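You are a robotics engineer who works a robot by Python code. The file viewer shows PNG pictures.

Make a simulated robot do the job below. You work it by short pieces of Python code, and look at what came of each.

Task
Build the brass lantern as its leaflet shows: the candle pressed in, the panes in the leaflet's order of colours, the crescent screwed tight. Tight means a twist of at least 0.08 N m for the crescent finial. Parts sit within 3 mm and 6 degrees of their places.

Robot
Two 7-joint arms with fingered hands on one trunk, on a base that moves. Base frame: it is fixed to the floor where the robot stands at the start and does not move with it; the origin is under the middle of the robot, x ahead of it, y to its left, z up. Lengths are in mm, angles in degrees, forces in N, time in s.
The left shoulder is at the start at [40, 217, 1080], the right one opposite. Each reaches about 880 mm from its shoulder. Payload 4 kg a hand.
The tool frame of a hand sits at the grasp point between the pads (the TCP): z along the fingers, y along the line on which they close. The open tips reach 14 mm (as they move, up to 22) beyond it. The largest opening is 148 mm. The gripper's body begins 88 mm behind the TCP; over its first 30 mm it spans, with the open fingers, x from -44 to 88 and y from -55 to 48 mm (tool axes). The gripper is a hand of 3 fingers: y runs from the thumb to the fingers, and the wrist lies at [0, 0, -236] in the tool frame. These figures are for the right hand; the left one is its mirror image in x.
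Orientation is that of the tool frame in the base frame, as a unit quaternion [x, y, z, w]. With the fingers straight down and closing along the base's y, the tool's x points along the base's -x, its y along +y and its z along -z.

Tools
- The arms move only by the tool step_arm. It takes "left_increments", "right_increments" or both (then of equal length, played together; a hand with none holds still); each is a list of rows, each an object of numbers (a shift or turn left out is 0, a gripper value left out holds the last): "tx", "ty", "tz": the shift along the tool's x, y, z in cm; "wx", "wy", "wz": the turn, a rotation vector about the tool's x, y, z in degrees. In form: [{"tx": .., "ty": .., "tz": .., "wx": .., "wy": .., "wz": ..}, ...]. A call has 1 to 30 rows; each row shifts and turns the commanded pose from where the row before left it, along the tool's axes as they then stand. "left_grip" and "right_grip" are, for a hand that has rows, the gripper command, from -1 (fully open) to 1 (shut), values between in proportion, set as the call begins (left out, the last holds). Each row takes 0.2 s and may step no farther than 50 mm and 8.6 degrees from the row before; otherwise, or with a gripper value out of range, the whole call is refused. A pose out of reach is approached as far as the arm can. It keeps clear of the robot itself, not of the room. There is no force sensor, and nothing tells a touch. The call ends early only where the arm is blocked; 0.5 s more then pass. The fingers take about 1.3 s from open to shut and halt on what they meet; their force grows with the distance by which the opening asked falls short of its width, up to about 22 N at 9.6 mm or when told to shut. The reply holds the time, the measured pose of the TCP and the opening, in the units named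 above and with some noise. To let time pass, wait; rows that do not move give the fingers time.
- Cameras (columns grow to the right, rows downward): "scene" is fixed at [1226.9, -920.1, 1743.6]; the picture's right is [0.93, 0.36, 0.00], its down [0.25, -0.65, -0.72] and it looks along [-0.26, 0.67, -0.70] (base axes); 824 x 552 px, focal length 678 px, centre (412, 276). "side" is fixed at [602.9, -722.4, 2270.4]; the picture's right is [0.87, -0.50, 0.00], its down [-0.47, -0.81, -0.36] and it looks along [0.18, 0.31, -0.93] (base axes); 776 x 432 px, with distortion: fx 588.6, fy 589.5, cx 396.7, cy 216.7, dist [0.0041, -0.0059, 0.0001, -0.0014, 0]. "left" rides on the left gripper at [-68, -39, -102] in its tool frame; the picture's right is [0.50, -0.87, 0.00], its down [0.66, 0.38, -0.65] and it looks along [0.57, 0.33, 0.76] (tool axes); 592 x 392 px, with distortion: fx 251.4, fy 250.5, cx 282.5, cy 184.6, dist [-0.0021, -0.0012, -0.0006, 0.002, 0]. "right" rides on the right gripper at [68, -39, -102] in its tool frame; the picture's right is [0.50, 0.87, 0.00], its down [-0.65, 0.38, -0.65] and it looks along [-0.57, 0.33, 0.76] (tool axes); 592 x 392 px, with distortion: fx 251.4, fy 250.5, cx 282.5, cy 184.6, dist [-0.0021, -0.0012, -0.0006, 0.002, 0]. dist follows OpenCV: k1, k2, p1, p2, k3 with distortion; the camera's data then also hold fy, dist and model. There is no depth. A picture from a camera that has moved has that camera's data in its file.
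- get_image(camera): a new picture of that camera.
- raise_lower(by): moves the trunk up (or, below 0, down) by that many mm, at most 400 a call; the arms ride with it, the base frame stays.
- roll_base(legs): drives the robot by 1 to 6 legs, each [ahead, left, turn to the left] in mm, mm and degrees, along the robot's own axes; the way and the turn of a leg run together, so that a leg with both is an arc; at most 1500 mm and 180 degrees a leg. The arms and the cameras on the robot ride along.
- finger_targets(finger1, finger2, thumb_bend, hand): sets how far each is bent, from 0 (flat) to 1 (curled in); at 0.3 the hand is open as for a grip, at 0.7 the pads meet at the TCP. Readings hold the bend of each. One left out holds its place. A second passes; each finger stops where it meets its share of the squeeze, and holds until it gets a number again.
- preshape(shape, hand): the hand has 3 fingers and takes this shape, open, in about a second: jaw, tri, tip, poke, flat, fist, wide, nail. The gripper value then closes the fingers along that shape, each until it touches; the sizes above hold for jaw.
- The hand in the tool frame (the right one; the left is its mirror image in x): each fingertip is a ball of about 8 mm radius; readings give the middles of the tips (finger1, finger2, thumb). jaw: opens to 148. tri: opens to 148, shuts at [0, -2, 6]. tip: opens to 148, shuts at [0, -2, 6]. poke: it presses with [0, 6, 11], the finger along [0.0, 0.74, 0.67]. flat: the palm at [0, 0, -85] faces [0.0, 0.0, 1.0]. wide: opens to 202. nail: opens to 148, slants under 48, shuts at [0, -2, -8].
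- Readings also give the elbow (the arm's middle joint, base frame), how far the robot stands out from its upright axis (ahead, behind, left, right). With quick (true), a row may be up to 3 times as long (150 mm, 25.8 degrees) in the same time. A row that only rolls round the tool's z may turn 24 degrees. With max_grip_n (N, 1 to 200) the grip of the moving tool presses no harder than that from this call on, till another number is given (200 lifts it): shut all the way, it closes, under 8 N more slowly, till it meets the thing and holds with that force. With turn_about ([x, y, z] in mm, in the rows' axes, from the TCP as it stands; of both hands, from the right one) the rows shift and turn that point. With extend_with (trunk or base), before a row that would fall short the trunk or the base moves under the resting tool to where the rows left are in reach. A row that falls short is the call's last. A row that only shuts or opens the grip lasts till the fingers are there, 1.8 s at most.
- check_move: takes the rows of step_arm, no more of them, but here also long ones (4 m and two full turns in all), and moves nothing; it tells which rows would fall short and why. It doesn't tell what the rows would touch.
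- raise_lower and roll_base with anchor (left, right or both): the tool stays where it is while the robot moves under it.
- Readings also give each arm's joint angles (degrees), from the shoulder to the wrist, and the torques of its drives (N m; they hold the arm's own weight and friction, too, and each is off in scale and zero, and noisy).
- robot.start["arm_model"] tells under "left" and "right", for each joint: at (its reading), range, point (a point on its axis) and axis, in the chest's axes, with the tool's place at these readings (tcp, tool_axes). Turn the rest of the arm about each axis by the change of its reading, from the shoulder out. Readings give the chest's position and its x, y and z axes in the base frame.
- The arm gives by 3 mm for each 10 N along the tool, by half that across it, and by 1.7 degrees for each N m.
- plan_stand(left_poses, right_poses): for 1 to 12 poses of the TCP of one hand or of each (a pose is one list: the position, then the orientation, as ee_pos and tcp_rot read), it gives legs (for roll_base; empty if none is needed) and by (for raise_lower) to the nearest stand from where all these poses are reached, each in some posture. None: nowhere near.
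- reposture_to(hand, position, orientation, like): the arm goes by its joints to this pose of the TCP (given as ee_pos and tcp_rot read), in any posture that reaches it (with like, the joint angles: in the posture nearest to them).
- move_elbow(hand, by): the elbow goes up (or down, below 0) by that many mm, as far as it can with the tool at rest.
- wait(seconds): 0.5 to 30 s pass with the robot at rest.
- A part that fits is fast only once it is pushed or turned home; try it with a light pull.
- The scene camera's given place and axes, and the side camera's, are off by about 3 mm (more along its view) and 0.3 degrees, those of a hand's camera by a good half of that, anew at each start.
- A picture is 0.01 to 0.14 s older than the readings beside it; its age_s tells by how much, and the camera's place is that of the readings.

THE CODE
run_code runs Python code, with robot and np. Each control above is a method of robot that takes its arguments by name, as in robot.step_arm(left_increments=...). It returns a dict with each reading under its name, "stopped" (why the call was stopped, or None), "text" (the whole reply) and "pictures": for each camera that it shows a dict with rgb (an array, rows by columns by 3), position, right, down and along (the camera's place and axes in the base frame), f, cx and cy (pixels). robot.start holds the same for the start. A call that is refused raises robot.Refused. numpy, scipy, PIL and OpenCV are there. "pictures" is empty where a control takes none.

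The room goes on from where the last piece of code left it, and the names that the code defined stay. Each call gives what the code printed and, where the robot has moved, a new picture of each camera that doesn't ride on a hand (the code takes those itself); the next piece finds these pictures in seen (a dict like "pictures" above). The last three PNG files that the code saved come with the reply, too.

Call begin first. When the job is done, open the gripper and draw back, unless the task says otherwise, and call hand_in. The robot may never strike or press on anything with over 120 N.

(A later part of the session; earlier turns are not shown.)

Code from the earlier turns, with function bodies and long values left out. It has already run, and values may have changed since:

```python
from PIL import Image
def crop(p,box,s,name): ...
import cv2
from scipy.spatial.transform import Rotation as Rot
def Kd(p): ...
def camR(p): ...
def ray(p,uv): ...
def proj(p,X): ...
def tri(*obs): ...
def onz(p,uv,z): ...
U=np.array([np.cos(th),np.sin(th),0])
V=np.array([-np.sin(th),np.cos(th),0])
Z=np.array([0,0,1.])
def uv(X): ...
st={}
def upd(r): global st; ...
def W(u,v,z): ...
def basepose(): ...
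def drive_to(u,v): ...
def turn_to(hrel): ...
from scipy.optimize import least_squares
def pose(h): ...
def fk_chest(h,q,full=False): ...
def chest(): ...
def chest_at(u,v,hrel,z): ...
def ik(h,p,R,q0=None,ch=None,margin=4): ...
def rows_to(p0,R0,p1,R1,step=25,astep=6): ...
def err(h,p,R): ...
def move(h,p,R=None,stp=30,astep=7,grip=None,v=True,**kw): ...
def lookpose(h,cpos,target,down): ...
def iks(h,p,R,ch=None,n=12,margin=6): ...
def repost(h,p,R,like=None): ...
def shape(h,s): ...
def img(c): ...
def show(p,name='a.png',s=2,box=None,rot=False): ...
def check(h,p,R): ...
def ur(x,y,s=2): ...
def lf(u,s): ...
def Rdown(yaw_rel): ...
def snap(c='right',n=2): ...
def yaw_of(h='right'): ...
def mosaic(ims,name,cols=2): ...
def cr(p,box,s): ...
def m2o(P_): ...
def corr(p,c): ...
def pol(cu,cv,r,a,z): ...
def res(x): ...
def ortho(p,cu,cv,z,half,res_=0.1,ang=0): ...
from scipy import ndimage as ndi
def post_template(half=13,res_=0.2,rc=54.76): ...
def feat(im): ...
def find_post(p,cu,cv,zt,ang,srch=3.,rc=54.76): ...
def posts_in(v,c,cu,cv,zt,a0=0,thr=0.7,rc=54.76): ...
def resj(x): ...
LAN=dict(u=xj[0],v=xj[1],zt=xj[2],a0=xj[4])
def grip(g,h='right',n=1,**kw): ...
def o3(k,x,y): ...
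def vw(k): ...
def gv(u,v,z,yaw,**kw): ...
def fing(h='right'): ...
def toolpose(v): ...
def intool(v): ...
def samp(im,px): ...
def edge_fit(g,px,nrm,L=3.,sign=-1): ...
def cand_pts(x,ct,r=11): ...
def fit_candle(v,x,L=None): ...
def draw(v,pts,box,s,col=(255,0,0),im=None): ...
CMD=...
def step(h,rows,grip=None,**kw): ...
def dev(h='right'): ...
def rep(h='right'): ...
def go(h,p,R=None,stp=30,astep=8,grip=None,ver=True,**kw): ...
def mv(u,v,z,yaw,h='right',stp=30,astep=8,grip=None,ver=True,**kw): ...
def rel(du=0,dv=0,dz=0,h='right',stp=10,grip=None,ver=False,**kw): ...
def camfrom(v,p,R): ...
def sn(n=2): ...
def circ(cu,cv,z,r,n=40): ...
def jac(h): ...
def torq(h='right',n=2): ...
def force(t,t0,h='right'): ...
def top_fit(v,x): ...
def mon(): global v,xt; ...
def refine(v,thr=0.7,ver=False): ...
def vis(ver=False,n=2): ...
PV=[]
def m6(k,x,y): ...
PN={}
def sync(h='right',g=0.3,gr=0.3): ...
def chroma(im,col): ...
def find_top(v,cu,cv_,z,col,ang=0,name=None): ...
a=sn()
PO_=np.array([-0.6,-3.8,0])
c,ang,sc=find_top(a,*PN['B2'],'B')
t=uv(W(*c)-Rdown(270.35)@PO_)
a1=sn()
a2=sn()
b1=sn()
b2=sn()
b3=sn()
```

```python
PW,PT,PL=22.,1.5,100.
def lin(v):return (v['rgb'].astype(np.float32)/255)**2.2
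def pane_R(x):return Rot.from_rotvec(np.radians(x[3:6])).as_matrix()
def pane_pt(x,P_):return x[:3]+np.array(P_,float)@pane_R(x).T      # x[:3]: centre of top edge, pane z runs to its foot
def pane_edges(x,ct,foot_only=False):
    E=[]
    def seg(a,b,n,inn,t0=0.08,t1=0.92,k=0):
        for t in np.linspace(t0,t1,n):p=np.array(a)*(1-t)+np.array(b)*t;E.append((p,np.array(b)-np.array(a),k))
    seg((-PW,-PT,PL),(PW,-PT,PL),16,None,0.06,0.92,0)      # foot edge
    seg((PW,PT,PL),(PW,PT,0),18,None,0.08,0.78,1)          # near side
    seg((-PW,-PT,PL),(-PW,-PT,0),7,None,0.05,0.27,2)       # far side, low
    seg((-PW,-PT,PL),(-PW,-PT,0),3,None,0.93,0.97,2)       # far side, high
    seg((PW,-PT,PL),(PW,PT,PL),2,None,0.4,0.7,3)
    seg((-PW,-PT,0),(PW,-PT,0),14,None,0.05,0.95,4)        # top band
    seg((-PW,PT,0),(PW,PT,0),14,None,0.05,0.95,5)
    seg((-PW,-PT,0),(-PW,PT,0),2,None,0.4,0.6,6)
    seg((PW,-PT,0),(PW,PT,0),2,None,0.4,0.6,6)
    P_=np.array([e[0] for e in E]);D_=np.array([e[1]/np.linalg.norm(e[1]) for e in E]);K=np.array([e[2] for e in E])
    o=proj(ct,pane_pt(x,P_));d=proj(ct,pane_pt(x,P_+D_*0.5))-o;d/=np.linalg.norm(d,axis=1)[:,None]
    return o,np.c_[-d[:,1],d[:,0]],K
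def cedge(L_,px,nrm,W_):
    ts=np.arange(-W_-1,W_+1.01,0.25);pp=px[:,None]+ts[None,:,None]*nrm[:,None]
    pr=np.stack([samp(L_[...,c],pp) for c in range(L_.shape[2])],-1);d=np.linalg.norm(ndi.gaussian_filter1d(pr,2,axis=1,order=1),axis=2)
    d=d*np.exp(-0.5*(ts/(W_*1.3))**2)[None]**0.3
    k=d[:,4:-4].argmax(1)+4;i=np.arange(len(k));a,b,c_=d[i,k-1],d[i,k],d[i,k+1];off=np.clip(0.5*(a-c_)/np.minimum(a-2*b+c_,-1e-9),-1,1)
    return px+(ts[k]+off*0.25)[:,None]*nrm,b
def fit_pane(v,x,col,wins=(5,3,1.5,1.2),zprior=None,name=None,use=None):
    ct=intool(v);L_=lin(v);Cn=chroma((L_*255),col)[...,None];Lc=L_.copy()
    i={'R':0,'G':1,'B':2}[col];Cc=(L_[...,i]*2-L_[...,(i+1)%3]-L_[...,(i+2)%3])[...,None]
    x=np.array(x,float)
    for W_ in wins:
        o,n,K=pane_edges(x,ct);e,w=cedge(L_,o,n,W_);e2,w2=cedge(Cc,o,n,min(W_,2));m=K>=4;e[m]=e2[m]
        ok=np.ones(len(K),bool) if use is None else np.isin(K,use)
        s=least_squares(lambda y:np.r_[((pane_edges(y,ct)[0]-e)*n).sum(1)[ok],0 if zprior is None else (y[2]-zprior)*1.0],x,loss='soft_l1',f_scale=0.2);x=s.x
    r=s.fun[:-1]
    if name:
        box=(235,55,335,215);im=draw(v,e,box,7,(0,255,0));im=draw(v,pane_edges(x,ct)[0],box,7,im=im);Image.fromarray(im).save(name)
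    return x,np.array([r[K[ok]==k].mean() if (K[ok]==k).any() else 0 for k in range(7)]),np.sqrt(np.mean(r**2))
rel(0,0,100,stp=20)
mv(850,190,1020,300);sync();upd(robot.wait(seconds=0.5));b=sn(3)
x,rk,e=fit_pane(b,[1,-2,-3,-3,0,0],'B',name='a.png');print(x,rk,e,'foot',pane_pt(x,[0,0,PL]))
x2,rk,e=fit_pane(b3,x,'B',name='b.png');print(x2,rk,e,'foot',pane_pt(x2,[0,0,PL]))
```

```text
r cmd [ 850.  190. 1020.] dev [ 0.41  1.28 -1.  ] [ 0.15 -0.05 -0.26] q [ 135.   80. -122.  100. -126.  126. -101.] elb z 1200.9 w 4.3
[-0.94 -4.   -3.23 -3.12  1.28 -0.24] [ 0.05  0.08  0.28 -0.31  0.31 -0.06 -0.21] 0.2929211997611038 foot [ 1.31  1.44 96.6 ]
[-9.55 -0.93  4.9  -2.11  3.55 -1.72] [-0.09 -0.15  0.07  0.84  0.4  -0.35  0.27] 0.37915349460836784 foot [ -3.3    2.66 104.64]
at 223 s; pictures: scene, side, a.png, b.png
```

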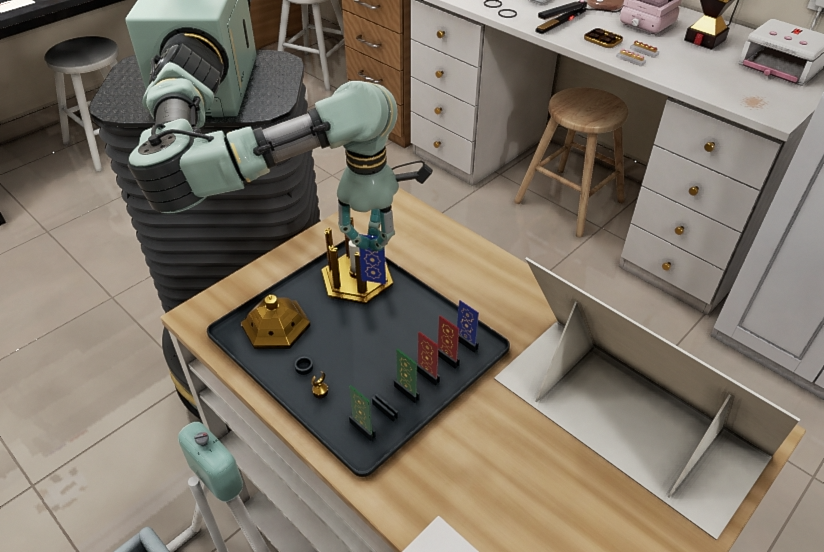

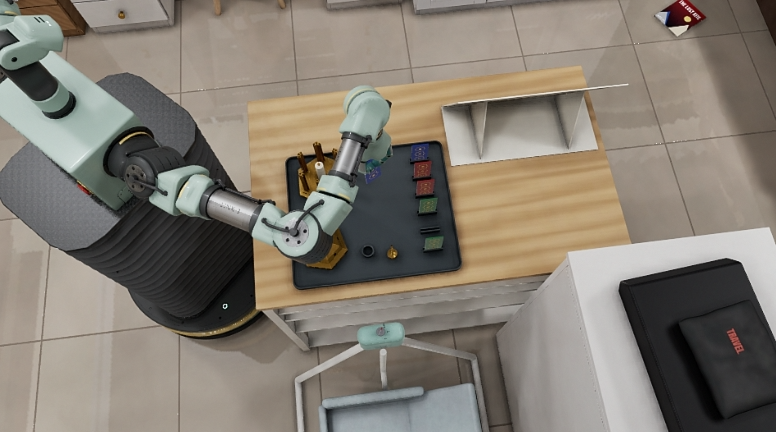

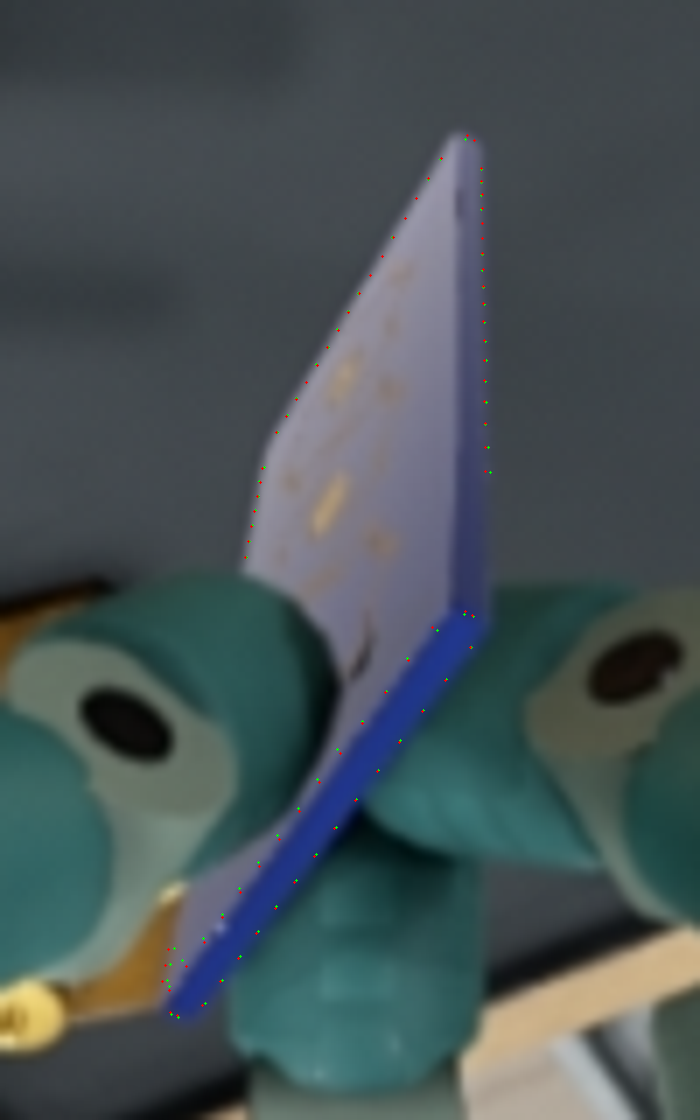

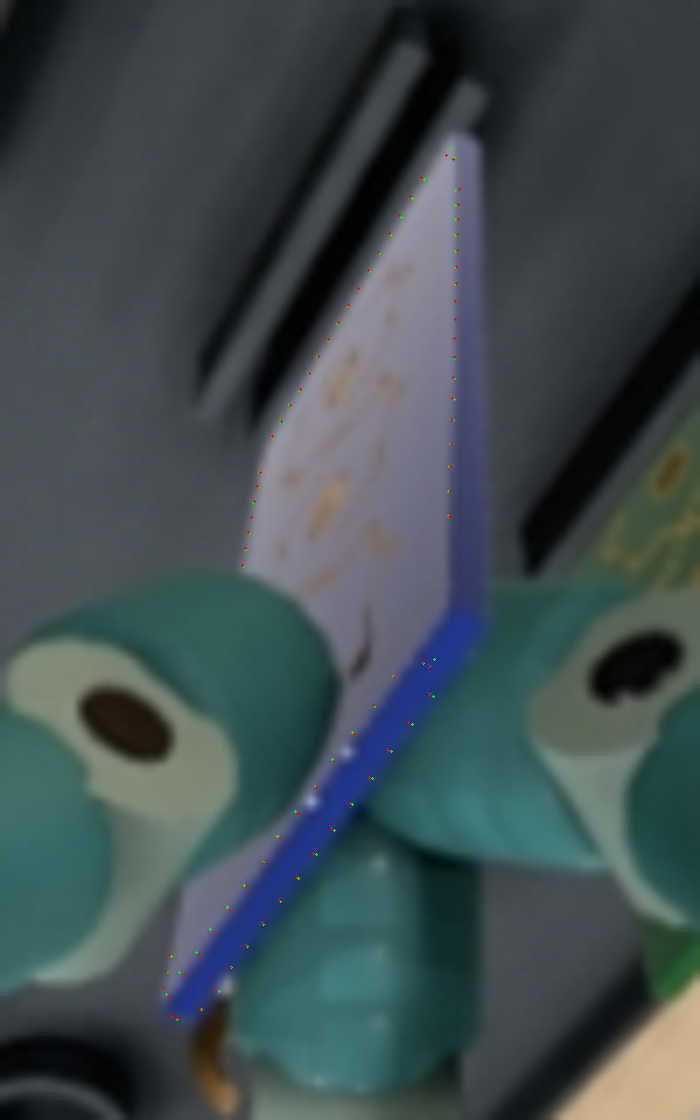

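```python
def planeview(v,O,ex,ey,w,h,res_=0.2):
    A,B=np.meshgrid(np.arange(-w,w,res_)+res_/2,np.arange(h[0],h[1],res_)+res_/2)
    X=O+A[...,None]*ex+B[...,None]*ey;m=(proj(v,X.reshape(-1,3))-0.5).reshape(*A.shape,2).astype(np.float32)
    return cv2.remap(v['rgb'],m[...,0],m[...,1],cv2.INTER_CUBIC)
ims=[]
for n,k,sg in [('R4',0,1),('B2',1,1),('G3',3,-1),('R5',4,-1)]:
    i=planeview(PV[k],W(*PN[n])+sg*1.5*V,U,-Z,30,(-10,115),0.15)
    for d in(0,50,100):cv2.line(i,(0,int((d+10)/0.15)),(30,int((d+10)/0.15)),(255,255,0))
    ims.append(Image.fromarray(i))
mosaic(ims,'a.png',4)
sc_=snap('scene',4);tp,tR=CMD['right']
O=tp+tR@x[:3];Rp=tR@pane_R(x)
i=planeview(sc_,O,Rp[:,0],Rp[:,2],45,(-25,125),0.2);cv2.rectangle(i,(int(23/.2),125),(int(67/.2),625),(255,255,0))
j=planeview(b,O-1.5*Rp[:,1],Rp[:,0],Rp[:,2],45,(-25,125),0.2);cv2.rectangle(j,(int(23/.2),125),(int(67/.2),625),(255,255,0))
mosaic([Image.fromarray(i),Image.fromarray(j)],'b.png')
```

```text
at 223 s; pictures: a.png, b.png
```

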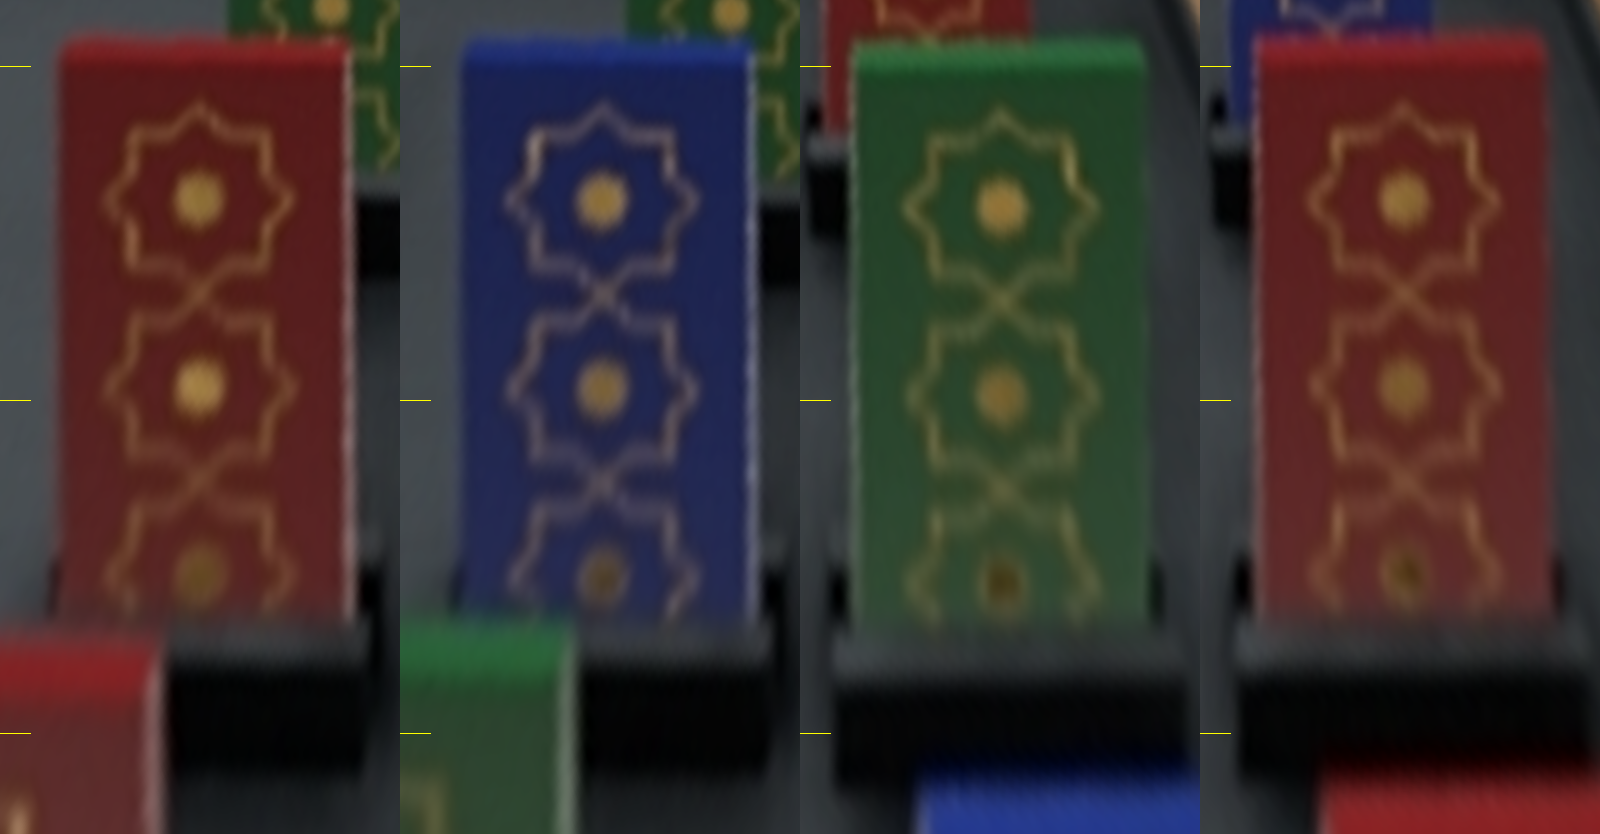

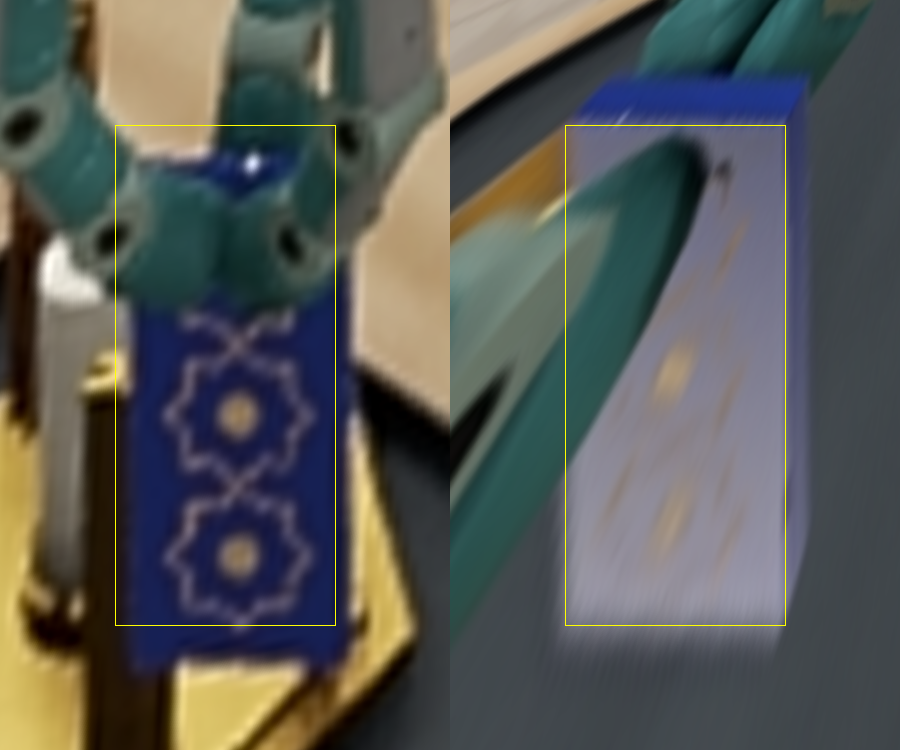

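```python
PL=99.;NS=48.0
XP,rk,e=fit_pane(b,x,'B',wins=(1.5,1.2),zprior=-3.1);print(XP,rk,e,pane_pt(XP,[0,0,PL]))
def slot_pose(ang,zfoot,x,flip=False):
    Rp=Rdown(ang+LAN['a0']+(180 if flip else 0));Rt=Rp@pane_R(x).T
    return pol(LAN['u'],LAN['v'],NS,ang+LAN['a0'],zfoot)-Rt@pane_pt(x,[0,0,PL]),Rt
def slot_err(ang,x,tp,tR):
    # foot's corners in slot axes: t (along), n (outward), z above the post tops
    a=ang+LAN['a0'];n=pol(0,0,1,a,0);t=np.cross(n,-Z);O=pol(LAN['u'],LAN['v'],NS,a,LAN['zt']);M=np.array([t,n,Z])
    f=lambda P_:M@(tp+tR@pane_pt(x,P_)-O)
    A,B,T=f([PW,0,PL]),f([-PW,0,PL]),f([0,0,0]);F=(A+B)/2
    return F,np.degrees(np.arctan((A[1]-B[1])/(A[0]-B[0]))),T-F,M
def overlay(v,ang,x,name,s=6,box=(215,40,355,220)):
    im=np.array(cr(v,box,s));a=ang+LAN['a0'];n=pol(0,0,1,a,0);t=np.cross(n,-Z);O=pol(LAN['u'],LAN['v'],NS,a,LAN['zt'])
    for sg in(-1,1):
        pts=[O+sg*tt*t+nn*n for tt,nn in[(17.3,-2.2),(23,-2.2),(23,2.2),(17.3,2.2)]]
        cv2.polylines(im,[((proj(v,pts)-box[:2])*s).round().astype(np.int32)],False,(0,255,255),1)
    pts=pane_pt(x,[(-PW,-PT,PL),(PW,-PT,PL),(PW,PT,PL),(-PW,PT,PL)])
    cv2.polylines(im,[((proj(intool(v),pts)-box[:2])*s).round().astype(np.int32)],True,(255,0,0),1)
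    if name:Image.fromarray(im).save(name)
    return Image.fromarray(im)
p,R=slot_pose(300,925,XP);go('right',p,R)
v,tp,tR=vis(True,3);print(slot_err(300,XP,tp,tR)[:3],uv(tp-CMD['right'][0]))
p,R=slot_pose(300,907,XP);go('right',p,R,stp=6)
v,tp,tR=vis(True,3);print(slot_err(300,XP,tp,tR)[:3],uv(tp-CMD['right'][0]))
overlay(v,300,XP,'a.png');show(v,'b.png',3.5,(130,0,440,290))
```

```text
[-0.96 -3.99 -3.18 -3.04  1.45 -0.31] [ 0.05  0.09  0.26 -0.31  0.37 -0.08 -0.29] 0.2759477993759026 [ 1.56  1.24 95.65]
r cmd [ 740.86  222.67 1020.59] dev [ 0.98  0.09 -0.79] [-0.26  0.09 -0.02] q [ 133.   83. -115.  121. -118.  126.  -79.] elb z 1189.3 w 4.3
posts [150, 210, 270, 330] res [0.07 0.09 0.27 0.17] corr [-0.95 -0.49  0.01  0.02 -0.05  0.03]
(array([-0.18, -1.17, 22.6 ]), np.float64(0.051082752665411214), array([-0.01,  0.04, 99.  ])) [-0.73  0.88 -0.29]
r cmd [ 740.86  222.67 1002.59] dev [-0.65  0.59  0.71] [-0.22  0.25 -0.13] q [ 135.   83. -120.  122. -117.  122.  -77.] elb z 1186.6 w 4.3
posts [150, 210, 330] res [0.02 0.07 0.03] corr [-0.91 -0.57 -0.86  0.03 -0.08  0.05]
(array([ 0.39, -1.5 ,  5.2 ]), np.float64(0.087678745136392), array([-0.01,  0.06, 99.  ])) [-0.4   1.44  0.3 ]
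at 227 s; pictures: scene, side, a.png, b.png
```

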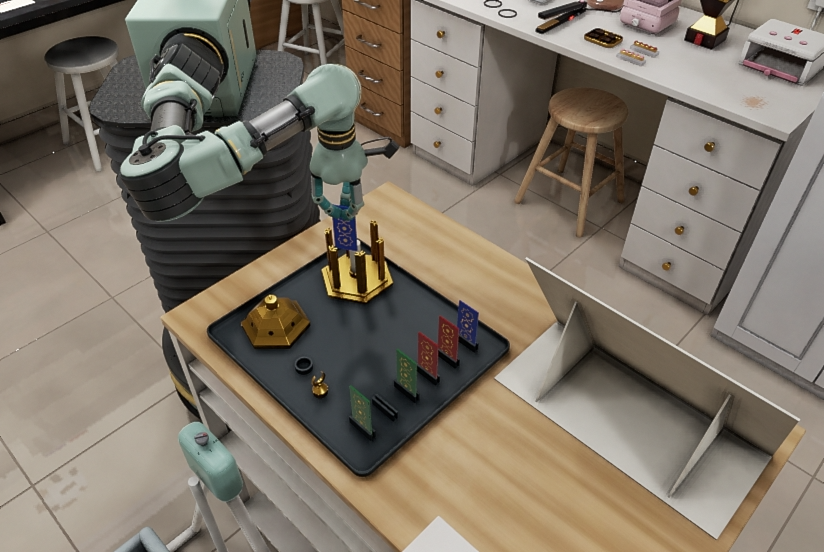

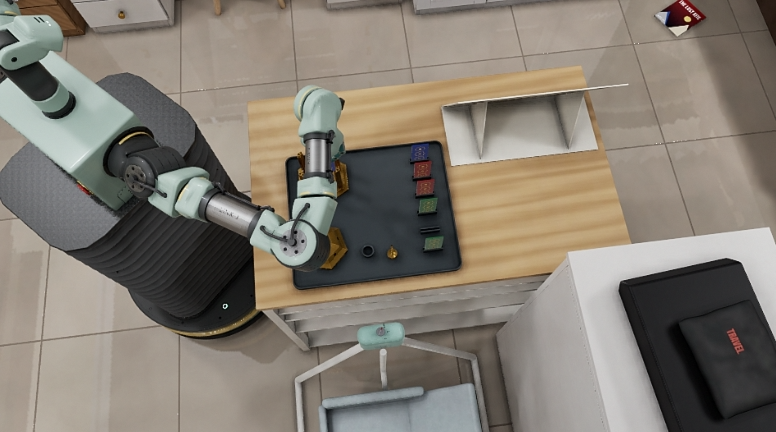

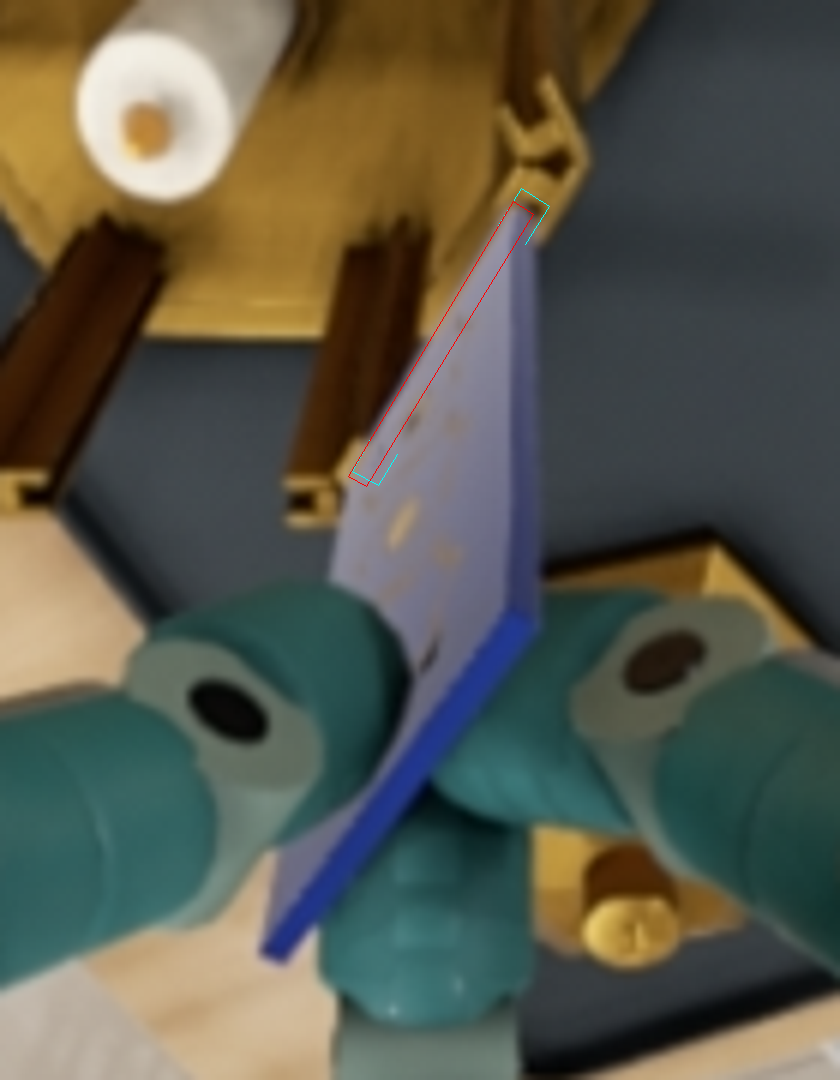

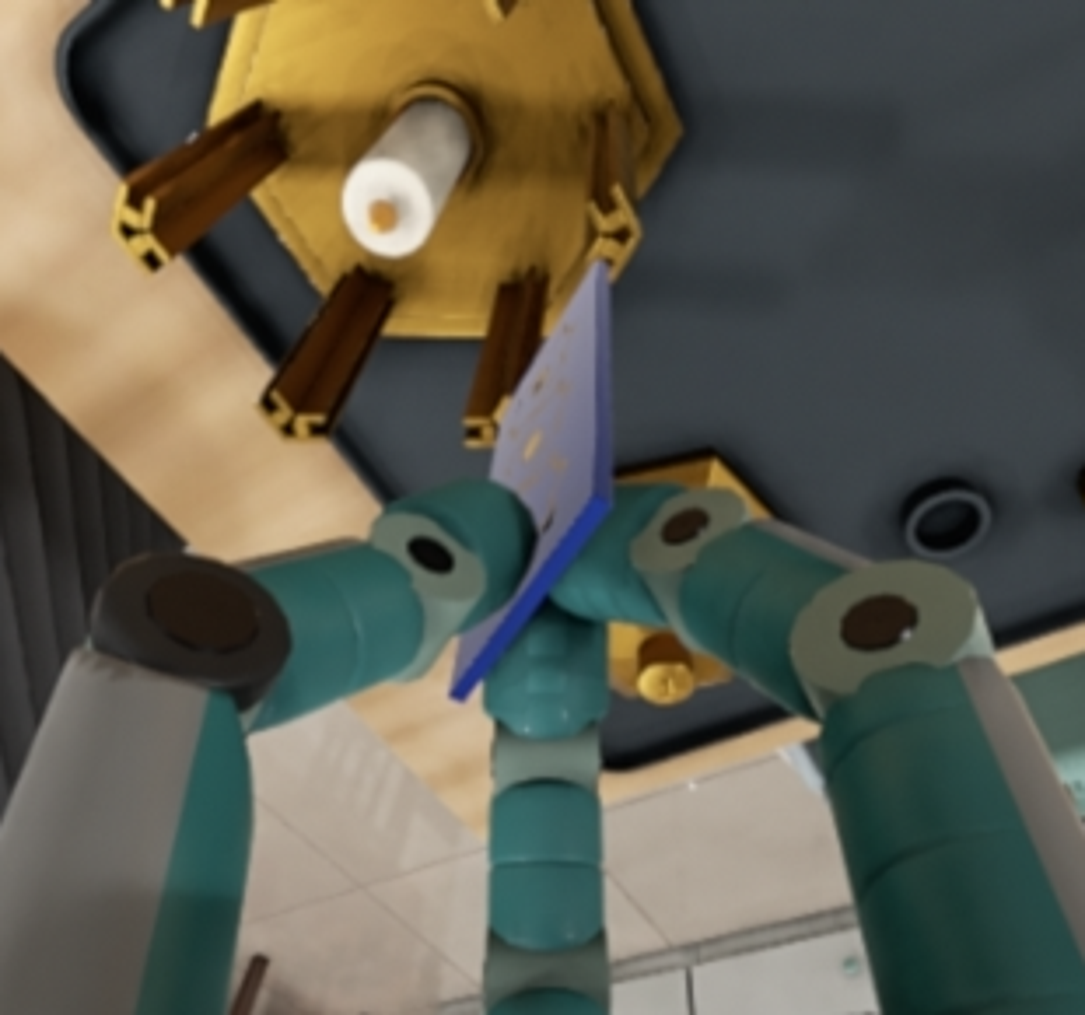

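```python
def nudge(M,dt,dn,dz,stp=2):
    d=M.T@np.array([dt,dn,dz]);return go('right',CMD['right'][0]+d,None,stp,ver=False)
def look(ang,col,fit=True,name=None,ver=False):
    v,tp,tR=vis(ver,3);x=XP
    if fit:x,rk,e=fit_pane(v,XP,col,wins=(1.5,1.2),zprior=XP[2],use=fit if isinstance(fit,list) else None)
    F,yw,T,M=slot_err(ang,XP,tp,tR)
    print('foot t,n,z',F,'yaw',round(yw,2),'| cmd z',CMD['right'][0][2].round(1),'vis-cmd',M@(tp-CMD['right'][0]),'| pane in hand',x-XP if fit else '')
    return v,F,M,overlay(v,ang,XP,name)
F,yw,T,M=slot_err(300,XP,tp,tR)
nudge(M,-0.15,1.35,-3)
v,F,M,o1=look(300,'B',ver=True)
nudge(M,-F[0]*0.6,-F[1]*0.8,0)
v,F,M,o1=look(300,'B')
nudge(M,0,0,-5,stp=1)
v,F,M,o2=look(300,'B',fit=[1,2,4,5,6])
mosaic([o1,o2],'a.png')
```

```text
posts [150, 210, 270, 330] res [0.   0.16 0.23 0.11] corr [-0.8  -0.05 -0.25  0.01 -0.03  0.04]
foot t,n,z [-0.37  0.47  2.08] yaw 0.05 | cmd z 999.6 vis-cmd [-0.23 -0.86  0.18] | pane in hand [ 0.24 -0.31 -0.73 -0.13  0.4  -0.3 ]
foot t,n,z [-0.31 -0.15  2.55] yaw 0.04 | cmd z 999.6 vis-cmd [-0.36 -1.05  0.66] | pane in hand [-0.02 -0.08 -0.17 -0.13  0.06 -0.07]
foot t,n,z [-0.79  0.23 -3.03] yaw 0.06 | cmd z 994.6 vis-cmd [-0.83 -0.72  0.07] | pane in hand [-0.13 -0.07 -0.15 -0.52 -0.54  0.32]
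at 231 s; pictures: scene, side, a.png
```

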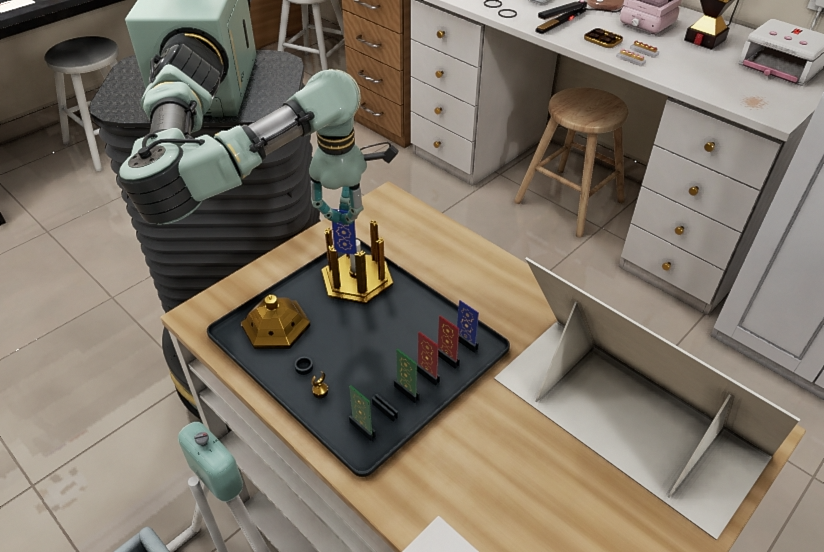

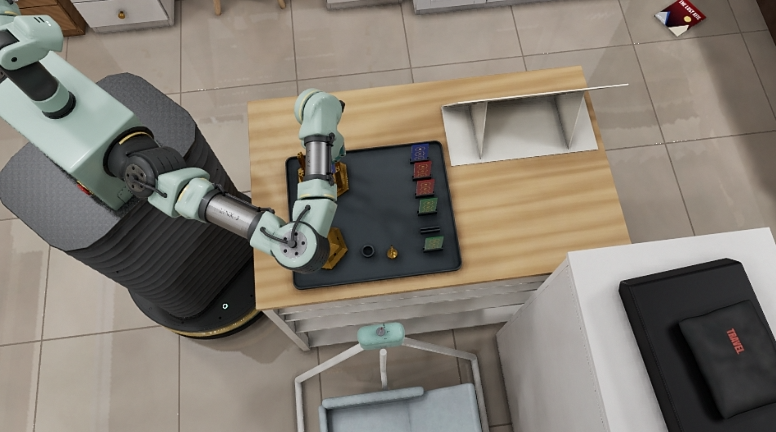

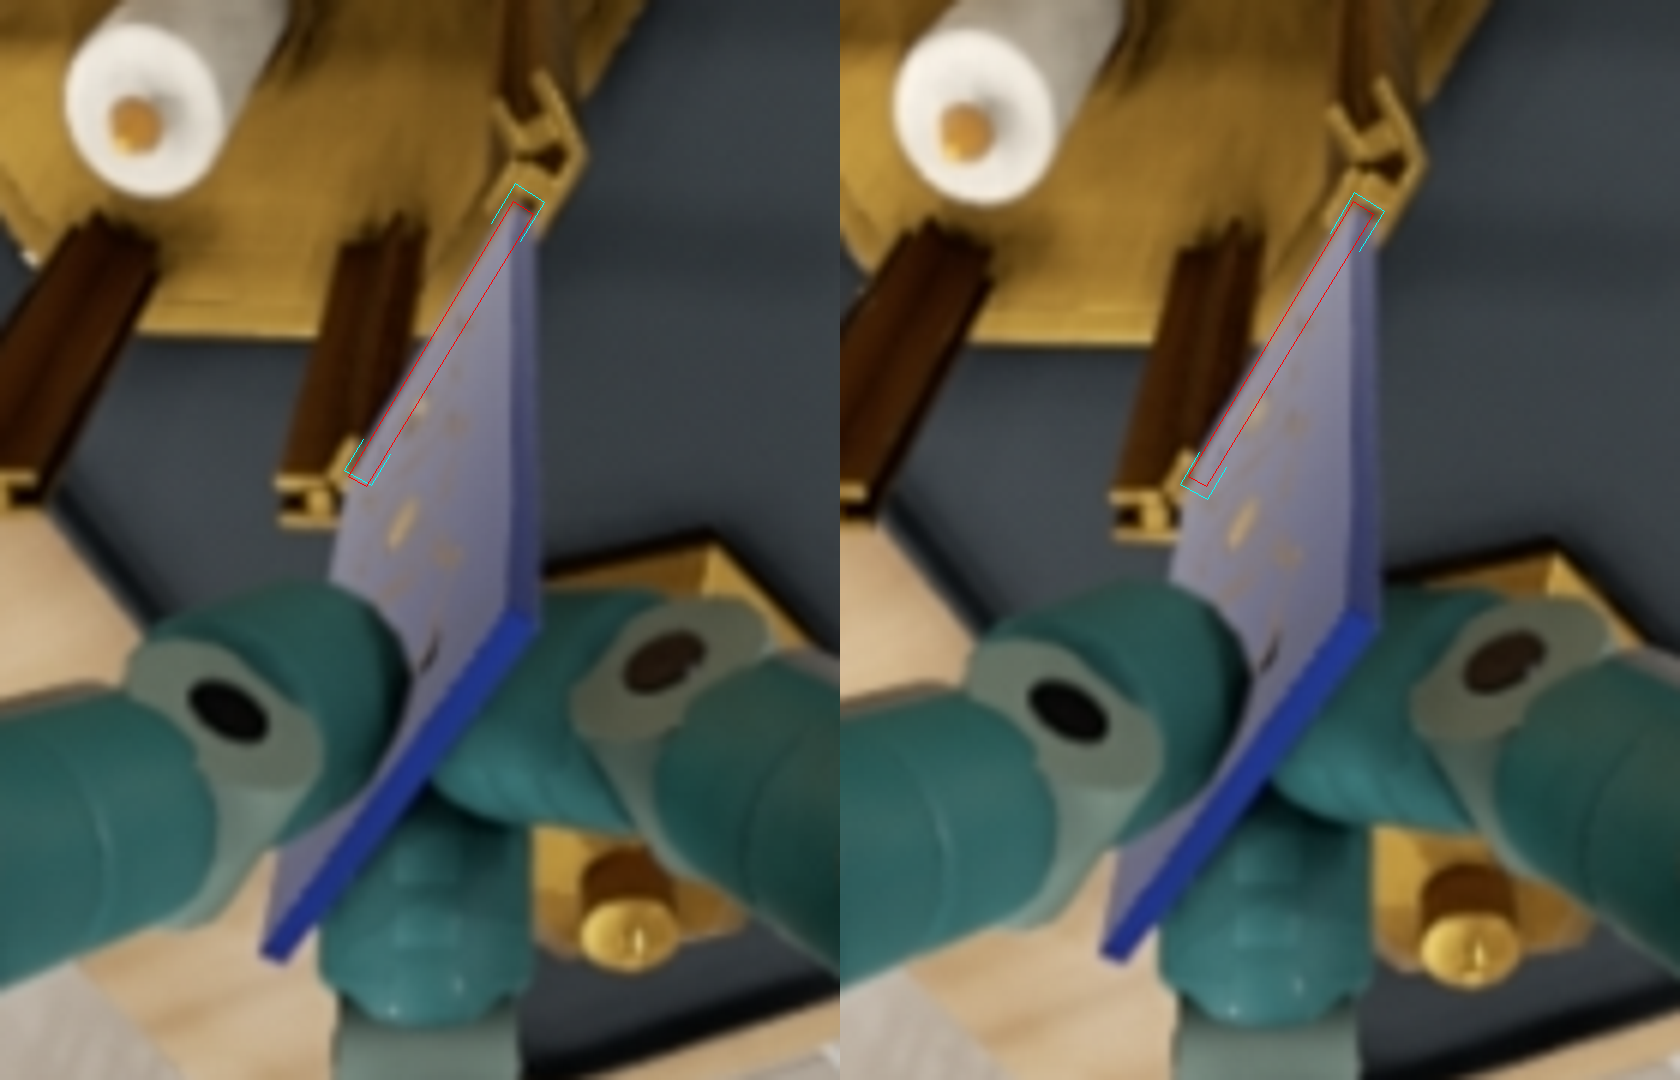

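```python
T0=torq();ims=[]
for dz in(-6,-20,-30,-25):
    nudge(M,0.1,0,dz,stp=4)
    v,F,M,o=look(300,'B',fit=[1,4,5,6]);ims.append(cr(v,(160,20,400,240),3));print('   F',force(torq(n=1),T0))
    tp,tR=toolpose(v)
    if abs((tp-CMD['right'][0])[2])>1.5:break
mosaic(ims,'a.png')
```

```text
foot t,n,z [-0.27 -0.12 -9.18] yaw 0.08 | cmd z 988.6 vis-cmd [-0.41 -1.08 -0.08] | pane in hand [-0.2  -0.12 -0.08 -0.8  -0.95  0.76]
   F [-0.11  0.16 -0.45]
foot t,n,z [  0.57   0.24 -29.  ] yaw 0.05 | cmd z 968.6 vis-cmd [ 0.28 -0.69  0.1 ] | pane in hand [-0.03 -0.1  -0.08 -1.07 -1.64  0.55]
   F [-0.14  0.38 -0.61]
foot t,n,z [ -0.06   0.58 -58.68] yaw 0.0 | cmd z 938.6 vis-cmd [-0.4  -0.37  0.43] | pane in hand [-0.05 -0.06 -0.07  0.01  0.12  0.08]
   F [0.02 0.44 0.37]
foot t,n,z [  0.15  -0.37 -83.26] yaw 0.02 | cmd z 913.6 vis-cmd [-0.29 -1.28  0.84] | pane in hand [-0.07 -0.11 -0.06  0.02 -0.36  0.71]
   F [0.17 0.58 0.76]
at 242 s; pictures: scene, side, a.png
```

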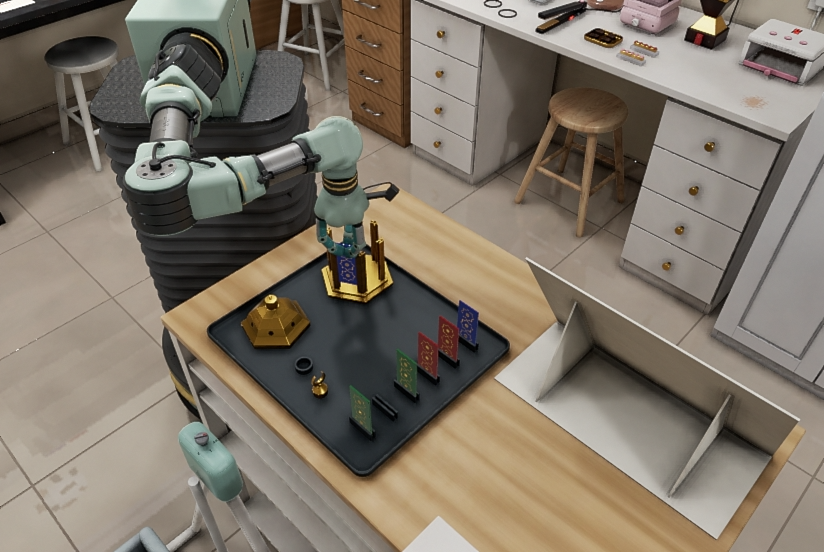

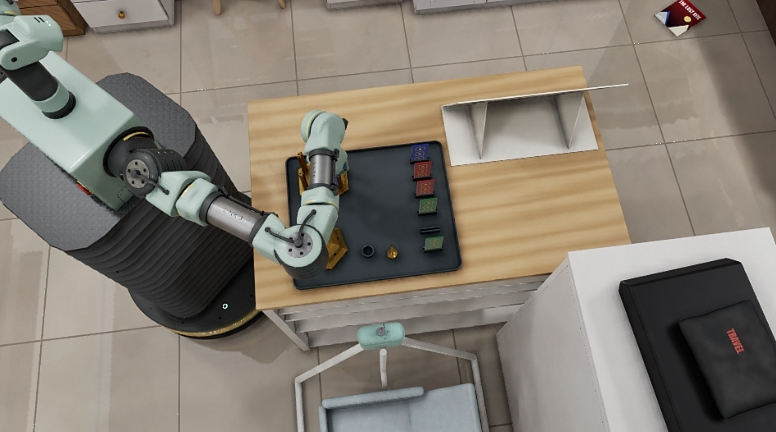

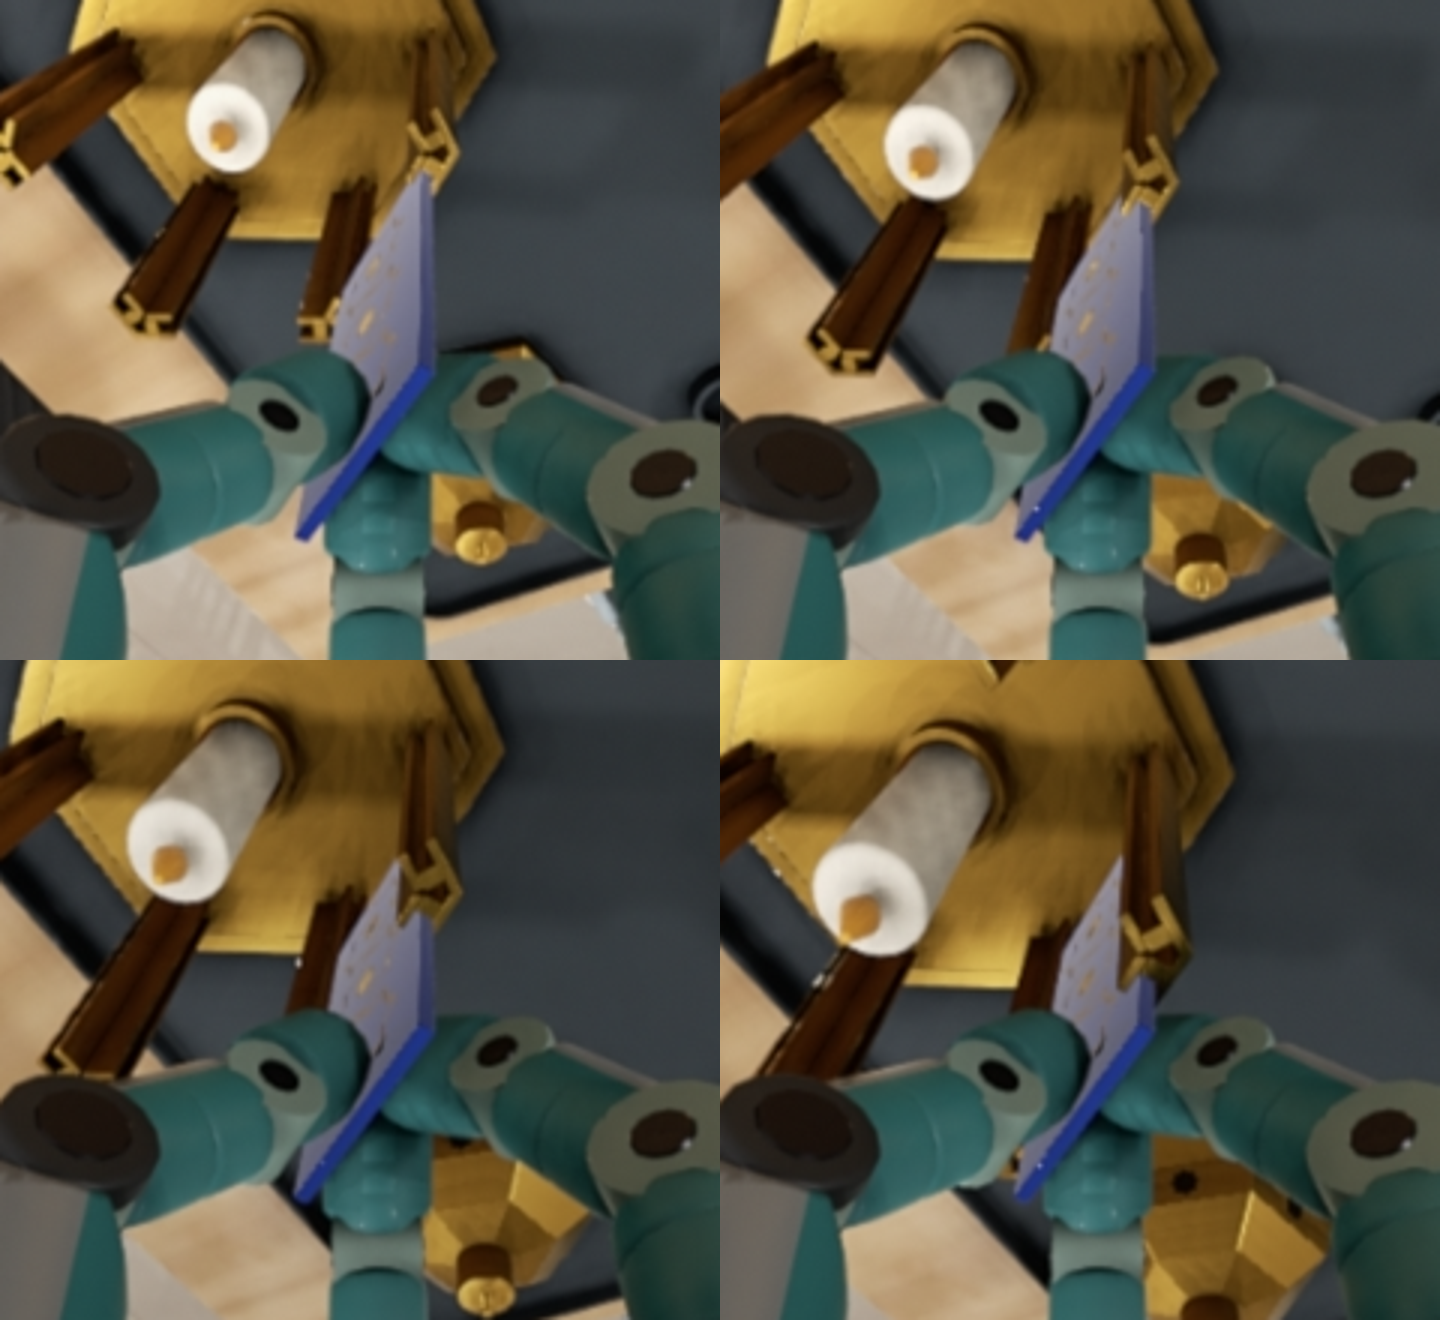

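```python
def band(v,col):
    # how far the pane's top band has shifted in the picture (px), against XP
    ct=intool(v);L_=lin(v);i={'R':0,'G':1,'B':2}[col];Cc=(L_[...,i]*2-L_[...,(i+1)%3]-L_[...,(i+2)%3])[...,None]
    o,n,K=pane_edges(XP,ct);m=K>=4;e,w=cedge(Cc,o[m],n[m],2.5)
    def f(d):
        y=XP.copy();y[2]+=d[0];y[0]+=d[1];return np.r_[((pane_edges(y,ct)[0][m]-e)*n[m]).sum(1),d[1]]
    return least_squares(f,[0,0],loss='soft_l1',f_scale=0.3).x[0]
ims=[];T0=torq()
for dz in(-8,-3,-3,-2,-2,-1.5):
    nudge(M,0,0,dz,stp=2);t=torq();v=sn();F_=force(t,T0);sl=band(v,'B')
    print('cmd z',CMD['right'][0][2].round(1),'dev',dev()[0],'F',F_,'slip',round(sl,2),'w',st['right_width']);ims.append(cr(v,(200,60,380,230),3))
    if F_[2]>3 or sl<-1.2:break
mosaic(ims,'a.png',3)
```

```text
cmd z 905.6 dev [ 0.06 -0.52 -0.39] F [-0.06 -0.02  0.7 ] slip 0.18 w 4.3
cmd z 902.6 dev [ 0.33 -0.4   0.91] F [-0.64 -0.09  0.45] slip 0.16 w 4.3
cmd z 899.6 dev [ 0.49 -0.    1.71] F [-0.52  0.24  0.21] slip 0.31 w 4.3
cmd z 897.6 dev [ 0.91 -0.48  0.91] F [-0.65  0.18  0.48] slip 0.23 w 4.3
cmd z 895.6 dev [-1.15  1.8   0.51] F [ 0.14 -0.32  0.61] slip -0.09 w 4.3
cmd z 894.1 dev [-0.76  0.11  1.01] F [-0.54 -0.05  3.36] slip -0.1 w 4.4
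at 254 s; pictures: scene, side, a.png
```

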